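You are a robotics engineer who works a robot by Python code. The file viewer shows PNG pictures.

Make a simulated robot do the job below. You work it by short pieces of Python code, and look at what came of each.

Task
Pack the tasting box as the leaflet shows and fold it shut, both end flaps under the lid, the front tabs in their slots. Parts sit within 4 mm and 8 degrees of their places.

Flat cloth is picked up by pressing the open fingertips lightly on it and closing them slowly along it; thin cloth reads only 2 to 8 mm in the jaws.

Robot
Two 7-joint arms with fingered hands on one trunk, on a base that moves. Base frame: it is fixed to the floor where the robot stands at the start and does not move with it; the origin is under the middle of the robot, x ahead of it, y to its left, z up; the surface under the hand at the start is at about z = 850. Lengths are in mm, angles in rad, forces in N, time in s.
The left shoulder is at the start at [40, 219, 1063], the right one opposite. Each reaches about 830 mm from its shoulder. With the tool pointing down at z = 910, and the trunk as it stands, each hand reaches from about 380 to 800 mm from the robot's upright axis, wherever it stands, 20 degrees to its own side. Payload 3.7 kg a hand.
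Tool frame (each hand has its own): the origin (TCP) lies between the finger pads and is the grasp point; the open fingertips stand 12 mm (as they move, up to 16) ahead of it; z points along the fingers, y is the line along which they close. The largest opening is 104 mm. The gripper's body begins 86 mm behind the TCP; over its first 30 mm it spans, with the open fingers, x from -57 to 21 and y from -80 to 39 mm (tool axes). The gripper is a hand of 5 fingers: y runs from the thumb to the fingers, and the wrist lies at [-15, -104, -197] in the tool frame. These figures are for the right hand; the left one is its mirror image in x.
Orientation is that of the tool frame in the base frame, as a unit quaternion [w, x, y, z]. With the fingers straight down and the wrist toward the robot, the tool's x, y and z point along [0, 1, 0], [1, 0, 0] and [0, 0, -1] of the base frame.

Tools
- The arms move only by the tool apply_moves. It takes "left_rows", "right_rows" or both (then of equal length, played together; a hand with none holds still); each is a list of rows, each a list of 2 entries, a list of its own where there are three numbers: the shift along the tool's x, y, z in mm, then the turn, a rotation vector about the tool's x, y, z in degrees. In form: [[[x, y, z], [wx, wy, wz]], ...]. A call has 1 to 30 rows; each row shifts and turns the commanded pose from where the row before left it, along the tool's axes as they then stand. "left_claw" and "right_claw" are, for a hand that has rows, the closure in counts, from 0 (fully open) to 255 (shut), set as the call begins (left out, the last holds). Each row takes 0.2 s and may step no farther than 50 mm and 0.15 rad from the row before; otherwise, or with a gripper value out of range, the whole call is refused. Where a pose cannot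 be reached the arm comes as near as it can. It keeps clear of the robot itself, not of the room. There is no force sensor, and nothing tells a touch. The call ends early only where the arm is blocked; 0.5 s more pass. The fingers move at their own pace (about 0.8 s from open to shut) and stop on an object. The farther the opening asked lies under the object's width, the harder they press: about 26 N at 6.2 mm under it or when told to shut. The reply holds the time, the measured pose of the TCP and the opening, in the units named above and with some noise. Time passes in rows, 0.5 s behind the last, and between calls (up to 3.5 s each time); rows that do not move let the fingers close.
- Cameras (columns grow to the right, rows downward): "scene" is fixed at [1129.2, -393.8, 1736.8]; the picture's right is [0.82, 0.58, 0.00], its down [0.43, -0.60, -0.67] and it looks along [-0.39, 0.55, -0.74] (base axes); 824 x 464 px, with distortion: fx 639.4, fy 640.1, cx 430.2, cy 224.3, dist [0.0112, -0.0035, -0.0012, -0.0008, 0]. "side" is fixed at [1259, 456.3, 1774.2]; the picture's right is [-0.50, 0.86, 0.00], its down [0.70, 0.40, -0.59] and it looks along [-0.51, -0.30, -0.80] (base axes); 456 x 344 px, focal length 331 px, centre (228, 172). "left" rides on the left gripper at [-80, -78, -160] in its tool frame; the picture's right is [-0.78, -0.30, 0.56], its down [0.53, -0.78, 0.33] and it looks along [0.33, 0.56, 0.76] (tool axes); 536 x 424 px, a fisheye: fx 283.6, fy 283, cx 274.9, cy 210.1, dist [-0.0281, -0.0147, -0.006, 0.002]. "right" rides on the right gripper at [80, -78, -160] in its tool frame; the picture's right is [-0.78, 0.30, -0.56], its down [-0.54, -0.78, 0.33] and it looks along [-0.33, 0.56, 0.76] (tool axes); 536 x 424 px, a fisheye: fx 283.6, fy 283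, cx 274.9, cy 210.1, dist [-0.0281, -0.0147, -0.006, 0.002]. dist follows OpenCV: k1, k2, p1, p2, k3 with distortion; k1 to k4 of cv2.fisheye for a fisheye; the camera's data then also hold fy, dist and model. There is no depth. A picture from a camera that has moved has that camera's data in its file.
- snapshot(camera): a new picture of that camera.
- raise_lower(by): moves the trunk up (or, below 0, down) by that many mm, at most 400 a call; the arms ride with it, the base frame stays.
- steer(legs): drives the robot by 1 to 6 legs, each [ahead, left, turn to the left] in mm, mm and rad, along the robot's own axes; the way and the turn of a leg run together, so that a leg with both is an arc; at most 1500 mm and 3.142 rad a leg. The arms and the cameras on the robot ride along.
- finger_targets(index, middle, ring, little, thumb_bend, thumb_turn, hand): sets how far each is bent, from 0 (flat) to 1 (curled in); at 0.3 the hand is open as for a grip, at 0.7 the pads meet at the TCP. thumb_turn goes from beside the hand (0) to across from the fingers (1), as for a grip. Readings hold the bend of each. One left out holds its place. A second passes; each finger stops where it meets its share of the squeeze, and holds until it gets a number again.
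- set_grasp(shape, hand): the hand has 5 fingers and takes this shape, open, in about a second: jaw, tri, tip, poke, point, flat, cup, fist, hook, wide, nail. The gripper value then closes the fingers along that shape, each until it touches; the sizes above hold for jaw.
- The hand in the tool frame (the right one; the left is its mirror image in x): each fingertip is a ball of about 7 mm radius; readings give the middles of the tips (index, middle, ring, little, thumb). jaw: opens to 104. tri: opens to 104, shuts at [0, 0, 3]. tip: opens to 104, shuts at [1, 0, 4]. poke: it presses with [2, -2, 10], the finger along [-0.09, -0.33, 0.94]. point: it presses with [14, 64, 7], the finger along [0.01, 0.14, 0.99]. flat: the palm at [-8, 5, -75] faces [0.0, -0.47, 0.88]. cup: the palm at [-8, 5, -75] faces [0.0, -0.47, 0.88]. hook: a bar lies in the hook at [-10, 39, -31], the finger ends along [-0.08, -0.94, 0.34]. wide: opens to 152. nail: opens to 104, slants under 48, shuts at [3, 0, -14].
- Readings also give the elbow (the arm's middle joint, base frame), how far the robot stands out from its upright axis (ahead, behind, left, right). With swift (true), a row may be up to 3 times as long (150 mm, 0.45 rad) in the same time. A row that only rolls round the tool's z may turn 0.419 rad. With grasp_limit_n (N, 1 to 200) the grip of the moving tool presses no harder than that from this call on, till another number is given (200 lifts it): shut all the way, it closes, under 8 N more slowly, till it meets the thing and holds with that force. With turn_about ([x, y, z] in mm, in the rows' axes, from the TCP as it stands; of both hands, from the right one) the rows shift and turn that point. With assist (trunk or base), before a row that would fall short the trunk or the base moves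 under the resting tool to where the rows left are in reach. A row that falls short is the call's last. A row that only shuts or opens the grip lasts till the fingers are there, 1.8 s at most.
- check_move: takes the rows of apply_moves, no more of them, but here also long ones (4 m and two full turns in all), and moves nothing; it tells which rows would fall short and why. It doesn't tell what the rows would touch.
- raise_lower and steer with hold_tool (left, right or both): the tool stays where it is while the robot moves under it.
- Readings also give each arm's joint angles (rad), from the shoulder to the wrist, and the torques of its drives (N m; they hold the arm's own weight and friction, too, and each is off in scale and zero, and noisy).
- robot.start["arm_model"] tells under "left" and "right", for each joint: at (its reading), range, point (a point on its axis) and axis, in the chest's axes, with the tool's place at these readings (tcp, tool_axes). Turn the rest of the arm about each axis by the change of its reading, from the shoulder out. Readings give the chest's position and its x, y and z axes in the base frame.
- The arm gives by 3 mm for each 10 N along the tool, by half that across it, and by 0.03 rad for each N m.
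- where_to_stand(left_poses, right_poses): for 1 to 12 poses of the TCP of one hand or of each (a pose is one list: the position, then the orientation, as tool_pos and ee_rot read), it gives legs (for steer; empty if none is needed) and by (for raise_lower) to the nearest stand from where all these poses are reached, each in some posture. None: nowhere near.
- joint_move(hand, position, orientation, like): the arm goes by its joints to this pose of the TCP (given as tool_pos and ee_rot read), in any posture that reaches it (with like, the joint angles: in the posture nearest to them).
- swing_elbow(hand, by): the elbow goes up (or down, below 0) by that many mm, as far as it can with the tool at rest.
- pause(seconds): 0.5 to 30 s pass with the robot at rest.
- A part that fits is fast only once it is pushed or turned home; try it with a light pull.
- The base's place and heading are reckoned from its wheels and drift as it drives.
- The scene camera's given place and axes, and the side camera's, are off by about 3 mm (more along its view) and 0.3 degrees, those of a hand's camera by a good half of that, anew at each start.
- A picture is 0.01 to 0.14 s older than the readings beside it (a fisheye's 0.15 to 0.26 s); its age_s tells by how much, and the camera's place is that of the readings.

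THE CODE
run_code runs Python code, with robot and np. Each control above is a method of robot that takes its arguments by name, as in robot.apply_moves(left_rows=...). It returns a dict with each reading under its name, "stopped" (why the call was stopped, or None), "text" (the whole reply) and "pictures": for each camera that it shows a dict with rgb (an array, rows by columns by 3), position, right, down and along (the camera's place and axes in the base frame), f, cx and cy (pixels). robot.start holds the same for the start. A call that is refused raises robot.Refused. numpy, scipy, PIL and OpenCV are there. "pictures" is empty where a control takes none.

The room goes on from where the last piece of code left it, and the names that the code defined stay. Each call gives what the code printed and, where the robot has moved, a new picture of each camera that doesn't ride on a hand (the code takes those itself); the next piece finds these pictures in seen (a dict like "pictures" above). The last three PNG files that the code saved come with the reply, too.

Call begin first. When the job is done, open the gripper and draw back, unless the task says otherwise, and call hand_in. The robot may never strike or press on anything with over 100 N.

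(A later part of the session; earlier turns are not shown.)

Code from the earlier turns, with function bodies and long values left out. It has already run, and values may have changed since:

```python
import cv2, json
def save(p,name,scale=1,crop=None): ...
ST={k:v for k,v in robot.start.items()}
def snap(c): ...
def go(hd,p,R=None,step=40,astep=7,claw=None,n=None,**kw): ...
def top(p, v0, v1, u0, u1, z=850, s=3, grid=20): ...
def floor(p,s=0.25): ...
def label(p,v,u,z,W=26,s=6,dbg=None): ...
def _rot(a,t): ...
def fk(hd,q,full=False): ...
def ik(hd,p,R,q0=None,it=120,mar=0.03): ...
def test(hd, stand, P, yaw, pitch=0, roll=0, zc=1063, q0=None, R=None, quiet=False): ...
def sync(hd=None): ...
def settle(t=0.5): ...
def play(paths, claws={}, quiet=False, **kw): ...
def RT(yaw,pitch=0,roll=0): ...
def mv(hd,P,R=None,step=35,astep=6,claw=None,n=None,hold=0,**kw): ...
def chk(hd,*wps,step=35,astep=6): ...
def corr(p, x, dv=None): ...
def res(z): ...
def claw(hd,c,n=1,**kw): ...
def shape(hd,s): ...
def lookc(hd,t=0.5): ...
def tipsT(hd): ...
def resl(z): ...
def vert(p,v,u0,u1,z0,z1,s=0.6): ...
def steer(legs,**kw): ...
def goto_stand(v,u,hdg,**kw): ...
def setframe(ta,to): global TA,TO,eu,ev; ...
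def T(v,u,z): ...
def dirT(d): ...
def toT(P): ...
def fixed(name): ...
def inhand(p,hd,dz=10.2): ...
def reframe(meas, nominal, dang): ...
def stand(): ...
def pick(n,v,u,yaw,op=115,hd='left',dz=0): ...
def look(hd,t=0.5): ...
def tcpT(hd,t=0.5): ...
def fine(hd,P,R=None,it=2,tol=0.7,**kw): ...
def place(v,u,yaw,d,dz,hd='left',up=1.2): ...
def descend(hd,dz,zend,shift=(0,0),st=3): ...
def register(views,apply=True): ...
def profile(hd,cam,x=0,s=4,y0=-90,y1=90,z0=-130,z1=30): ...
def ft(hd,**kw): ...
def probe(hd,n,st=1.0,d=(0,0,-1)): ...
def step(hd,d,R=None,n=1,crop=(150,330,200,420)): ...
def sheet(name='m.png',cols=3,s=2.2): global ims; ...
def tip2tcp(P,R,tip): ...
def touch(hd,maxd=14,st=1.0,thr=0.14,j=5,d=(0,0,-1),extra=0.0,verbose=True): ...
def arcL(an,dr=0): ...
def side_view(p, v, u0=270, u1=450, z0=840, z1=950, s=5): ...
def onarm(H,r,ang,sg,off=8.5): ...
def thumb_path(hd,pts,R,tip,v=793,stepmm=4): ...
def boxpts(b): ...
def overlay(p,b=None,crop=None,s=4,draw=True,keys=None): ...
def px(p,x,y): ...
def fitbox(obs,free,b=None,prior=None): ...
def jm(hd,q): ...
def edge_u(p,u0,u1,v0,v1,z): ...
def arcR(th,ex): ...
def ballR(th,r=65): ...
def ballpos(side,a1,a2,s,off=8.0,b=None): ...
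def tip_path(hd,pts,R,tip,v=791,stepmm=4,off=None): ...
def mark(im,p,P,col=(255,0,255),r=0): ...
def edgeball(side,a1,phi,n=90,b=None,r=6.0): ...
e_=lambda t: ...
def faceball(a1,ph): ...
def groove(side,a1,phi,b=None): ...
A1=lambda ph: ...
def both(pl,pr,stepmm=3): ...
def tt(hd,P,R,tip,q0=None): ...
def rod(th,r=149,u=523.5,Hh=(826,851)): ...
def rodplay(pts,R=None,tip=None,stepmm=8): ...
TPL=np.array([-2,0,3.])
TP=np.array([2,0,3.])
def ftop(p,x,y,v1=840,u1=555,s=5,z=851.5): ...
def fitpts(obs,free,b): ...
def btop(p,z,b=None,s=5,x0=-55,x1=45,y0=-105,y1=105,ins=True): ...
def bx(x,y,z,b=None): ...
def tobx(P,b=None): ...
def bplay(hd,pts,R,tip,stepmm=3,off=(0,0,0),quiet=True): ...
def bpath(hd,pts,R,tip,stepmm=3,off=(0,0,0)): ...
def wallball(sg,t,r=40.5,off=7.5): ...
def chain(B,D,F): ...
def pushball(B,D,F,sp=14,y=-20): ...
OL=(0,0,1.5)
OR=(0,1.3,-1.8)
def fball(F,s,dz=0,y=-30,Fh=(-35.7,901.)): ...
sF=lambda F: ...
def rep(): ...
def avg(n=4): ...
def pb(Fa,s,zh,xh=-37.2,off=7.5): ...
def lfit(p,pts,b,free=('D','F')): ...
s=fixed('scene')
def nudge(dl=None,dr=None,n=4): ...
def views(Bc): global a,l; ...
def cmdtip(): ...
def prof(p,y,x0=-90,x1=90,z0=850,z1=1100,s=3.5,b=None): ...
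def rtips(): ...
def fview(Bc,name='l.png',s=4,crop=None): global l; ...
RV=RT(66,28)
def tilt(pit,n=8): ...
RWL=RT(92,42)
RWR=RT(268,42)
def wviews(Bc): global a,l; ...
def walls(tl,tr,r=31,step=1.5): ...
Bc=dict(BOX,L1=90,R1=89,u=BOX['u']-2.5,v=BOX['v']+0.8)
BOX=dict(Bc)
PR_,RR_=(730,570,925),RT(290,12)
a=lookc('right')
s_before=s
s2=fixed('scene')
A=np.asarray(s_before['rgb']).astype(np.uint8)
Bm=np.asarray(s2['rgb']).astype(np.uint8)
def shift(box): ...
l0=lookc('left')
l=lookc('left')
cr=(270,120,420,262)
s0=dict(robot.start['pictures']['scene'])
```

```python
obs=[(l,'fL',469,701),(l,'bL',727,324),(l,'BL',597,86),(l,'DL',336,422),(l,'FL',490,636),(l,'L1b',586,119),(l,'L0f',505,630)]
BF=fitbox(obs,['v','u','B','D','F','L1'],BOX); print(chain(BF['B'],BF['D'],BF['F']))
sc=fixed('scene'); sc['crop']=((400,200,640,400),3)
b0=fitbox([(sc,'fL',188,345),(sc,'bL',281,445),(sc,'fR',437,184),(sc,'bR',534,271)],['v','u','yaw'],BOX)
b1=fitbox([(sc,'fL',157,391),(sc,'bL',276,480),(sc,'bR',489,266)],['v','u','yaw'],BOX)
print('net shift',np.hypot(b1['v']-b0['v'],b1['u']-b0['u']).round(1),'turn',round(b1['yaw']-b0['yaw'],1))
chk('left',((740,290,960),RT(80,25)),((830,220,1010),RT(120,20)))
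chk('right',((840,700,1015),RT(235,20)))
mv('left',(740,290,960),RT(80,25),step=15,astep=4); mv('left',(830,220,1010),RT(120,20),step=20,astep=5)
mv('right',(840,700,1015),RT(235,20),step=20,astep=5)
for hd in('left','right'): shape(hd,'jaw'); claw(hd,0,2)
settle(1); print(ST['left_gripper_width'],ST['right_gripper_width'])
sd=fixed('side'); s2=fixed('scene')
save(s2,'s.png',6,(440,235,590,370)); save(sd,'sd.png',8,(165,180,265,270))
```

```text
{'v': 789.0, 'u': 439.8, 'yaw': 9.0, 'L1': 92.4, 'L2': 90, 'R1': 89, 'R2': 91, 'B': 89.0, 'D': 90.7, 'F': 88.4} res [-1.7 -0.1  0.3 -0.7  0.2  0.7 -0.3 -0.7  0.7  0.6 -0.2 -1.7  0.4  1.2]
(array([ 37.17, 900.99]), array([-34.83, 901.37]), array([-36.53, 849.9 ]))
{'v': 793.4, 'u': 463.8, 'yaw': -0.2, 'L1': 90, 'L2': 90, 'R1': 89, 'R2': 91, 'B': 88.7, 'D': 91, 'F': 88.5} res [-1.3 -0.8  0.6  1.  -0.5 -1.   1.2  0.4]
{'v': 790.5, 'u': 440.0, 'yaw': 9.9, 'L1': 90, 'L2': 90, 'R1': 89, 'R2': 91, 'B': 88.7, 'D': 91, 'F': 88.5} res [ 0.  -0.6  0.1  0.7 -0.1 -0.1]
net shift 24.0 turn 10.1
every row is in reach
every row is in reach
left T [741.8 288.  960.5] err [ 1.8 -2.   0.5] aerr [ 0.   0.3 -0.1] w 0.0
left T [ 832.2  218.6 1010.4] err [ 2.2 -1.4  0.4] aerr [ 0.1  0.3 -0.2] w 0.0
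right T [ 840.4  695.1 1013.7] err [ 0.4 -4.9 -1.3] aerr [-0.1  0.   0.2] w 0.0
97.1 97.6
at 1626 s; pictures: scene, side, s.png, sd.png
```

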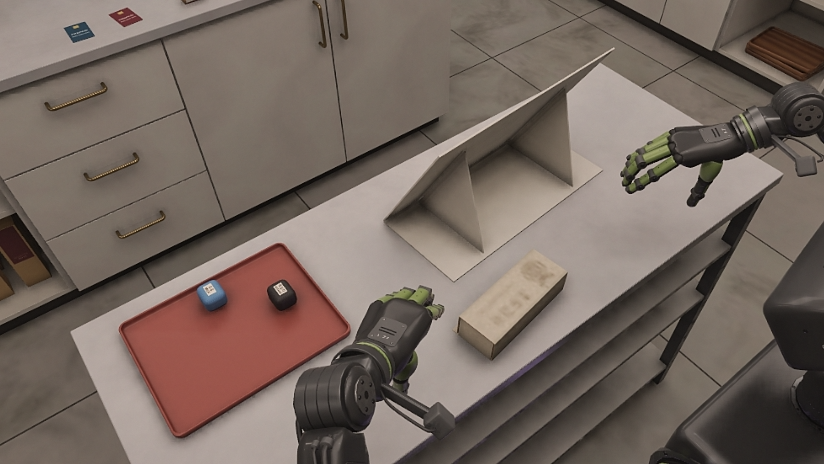

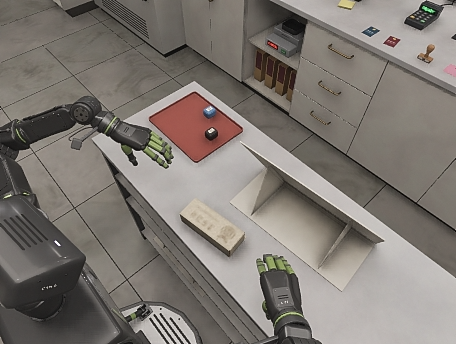

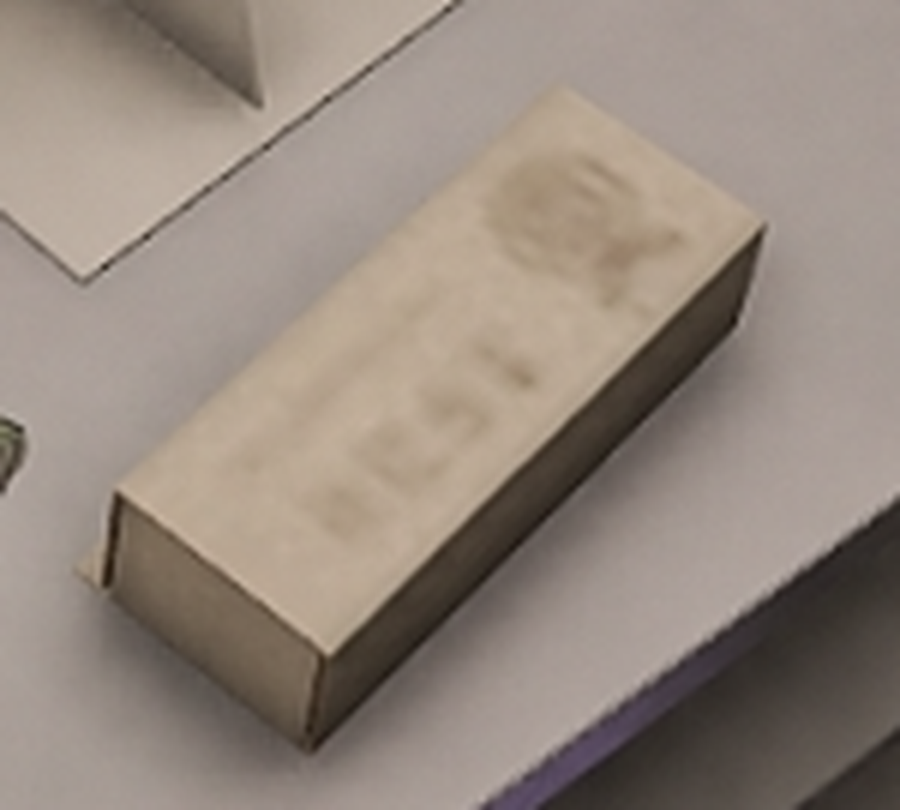

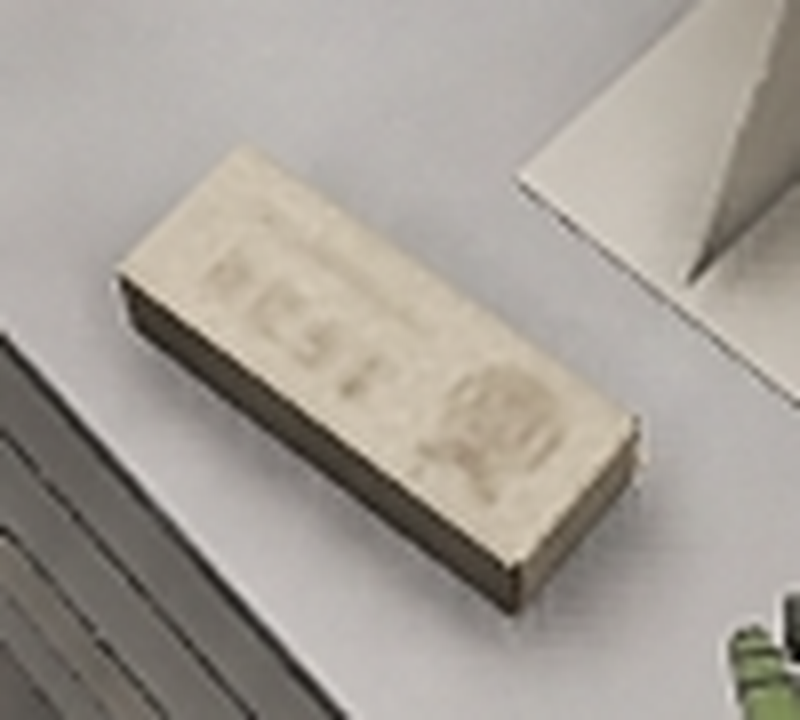

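Request:
hand_in()

```text
Handed in.
```

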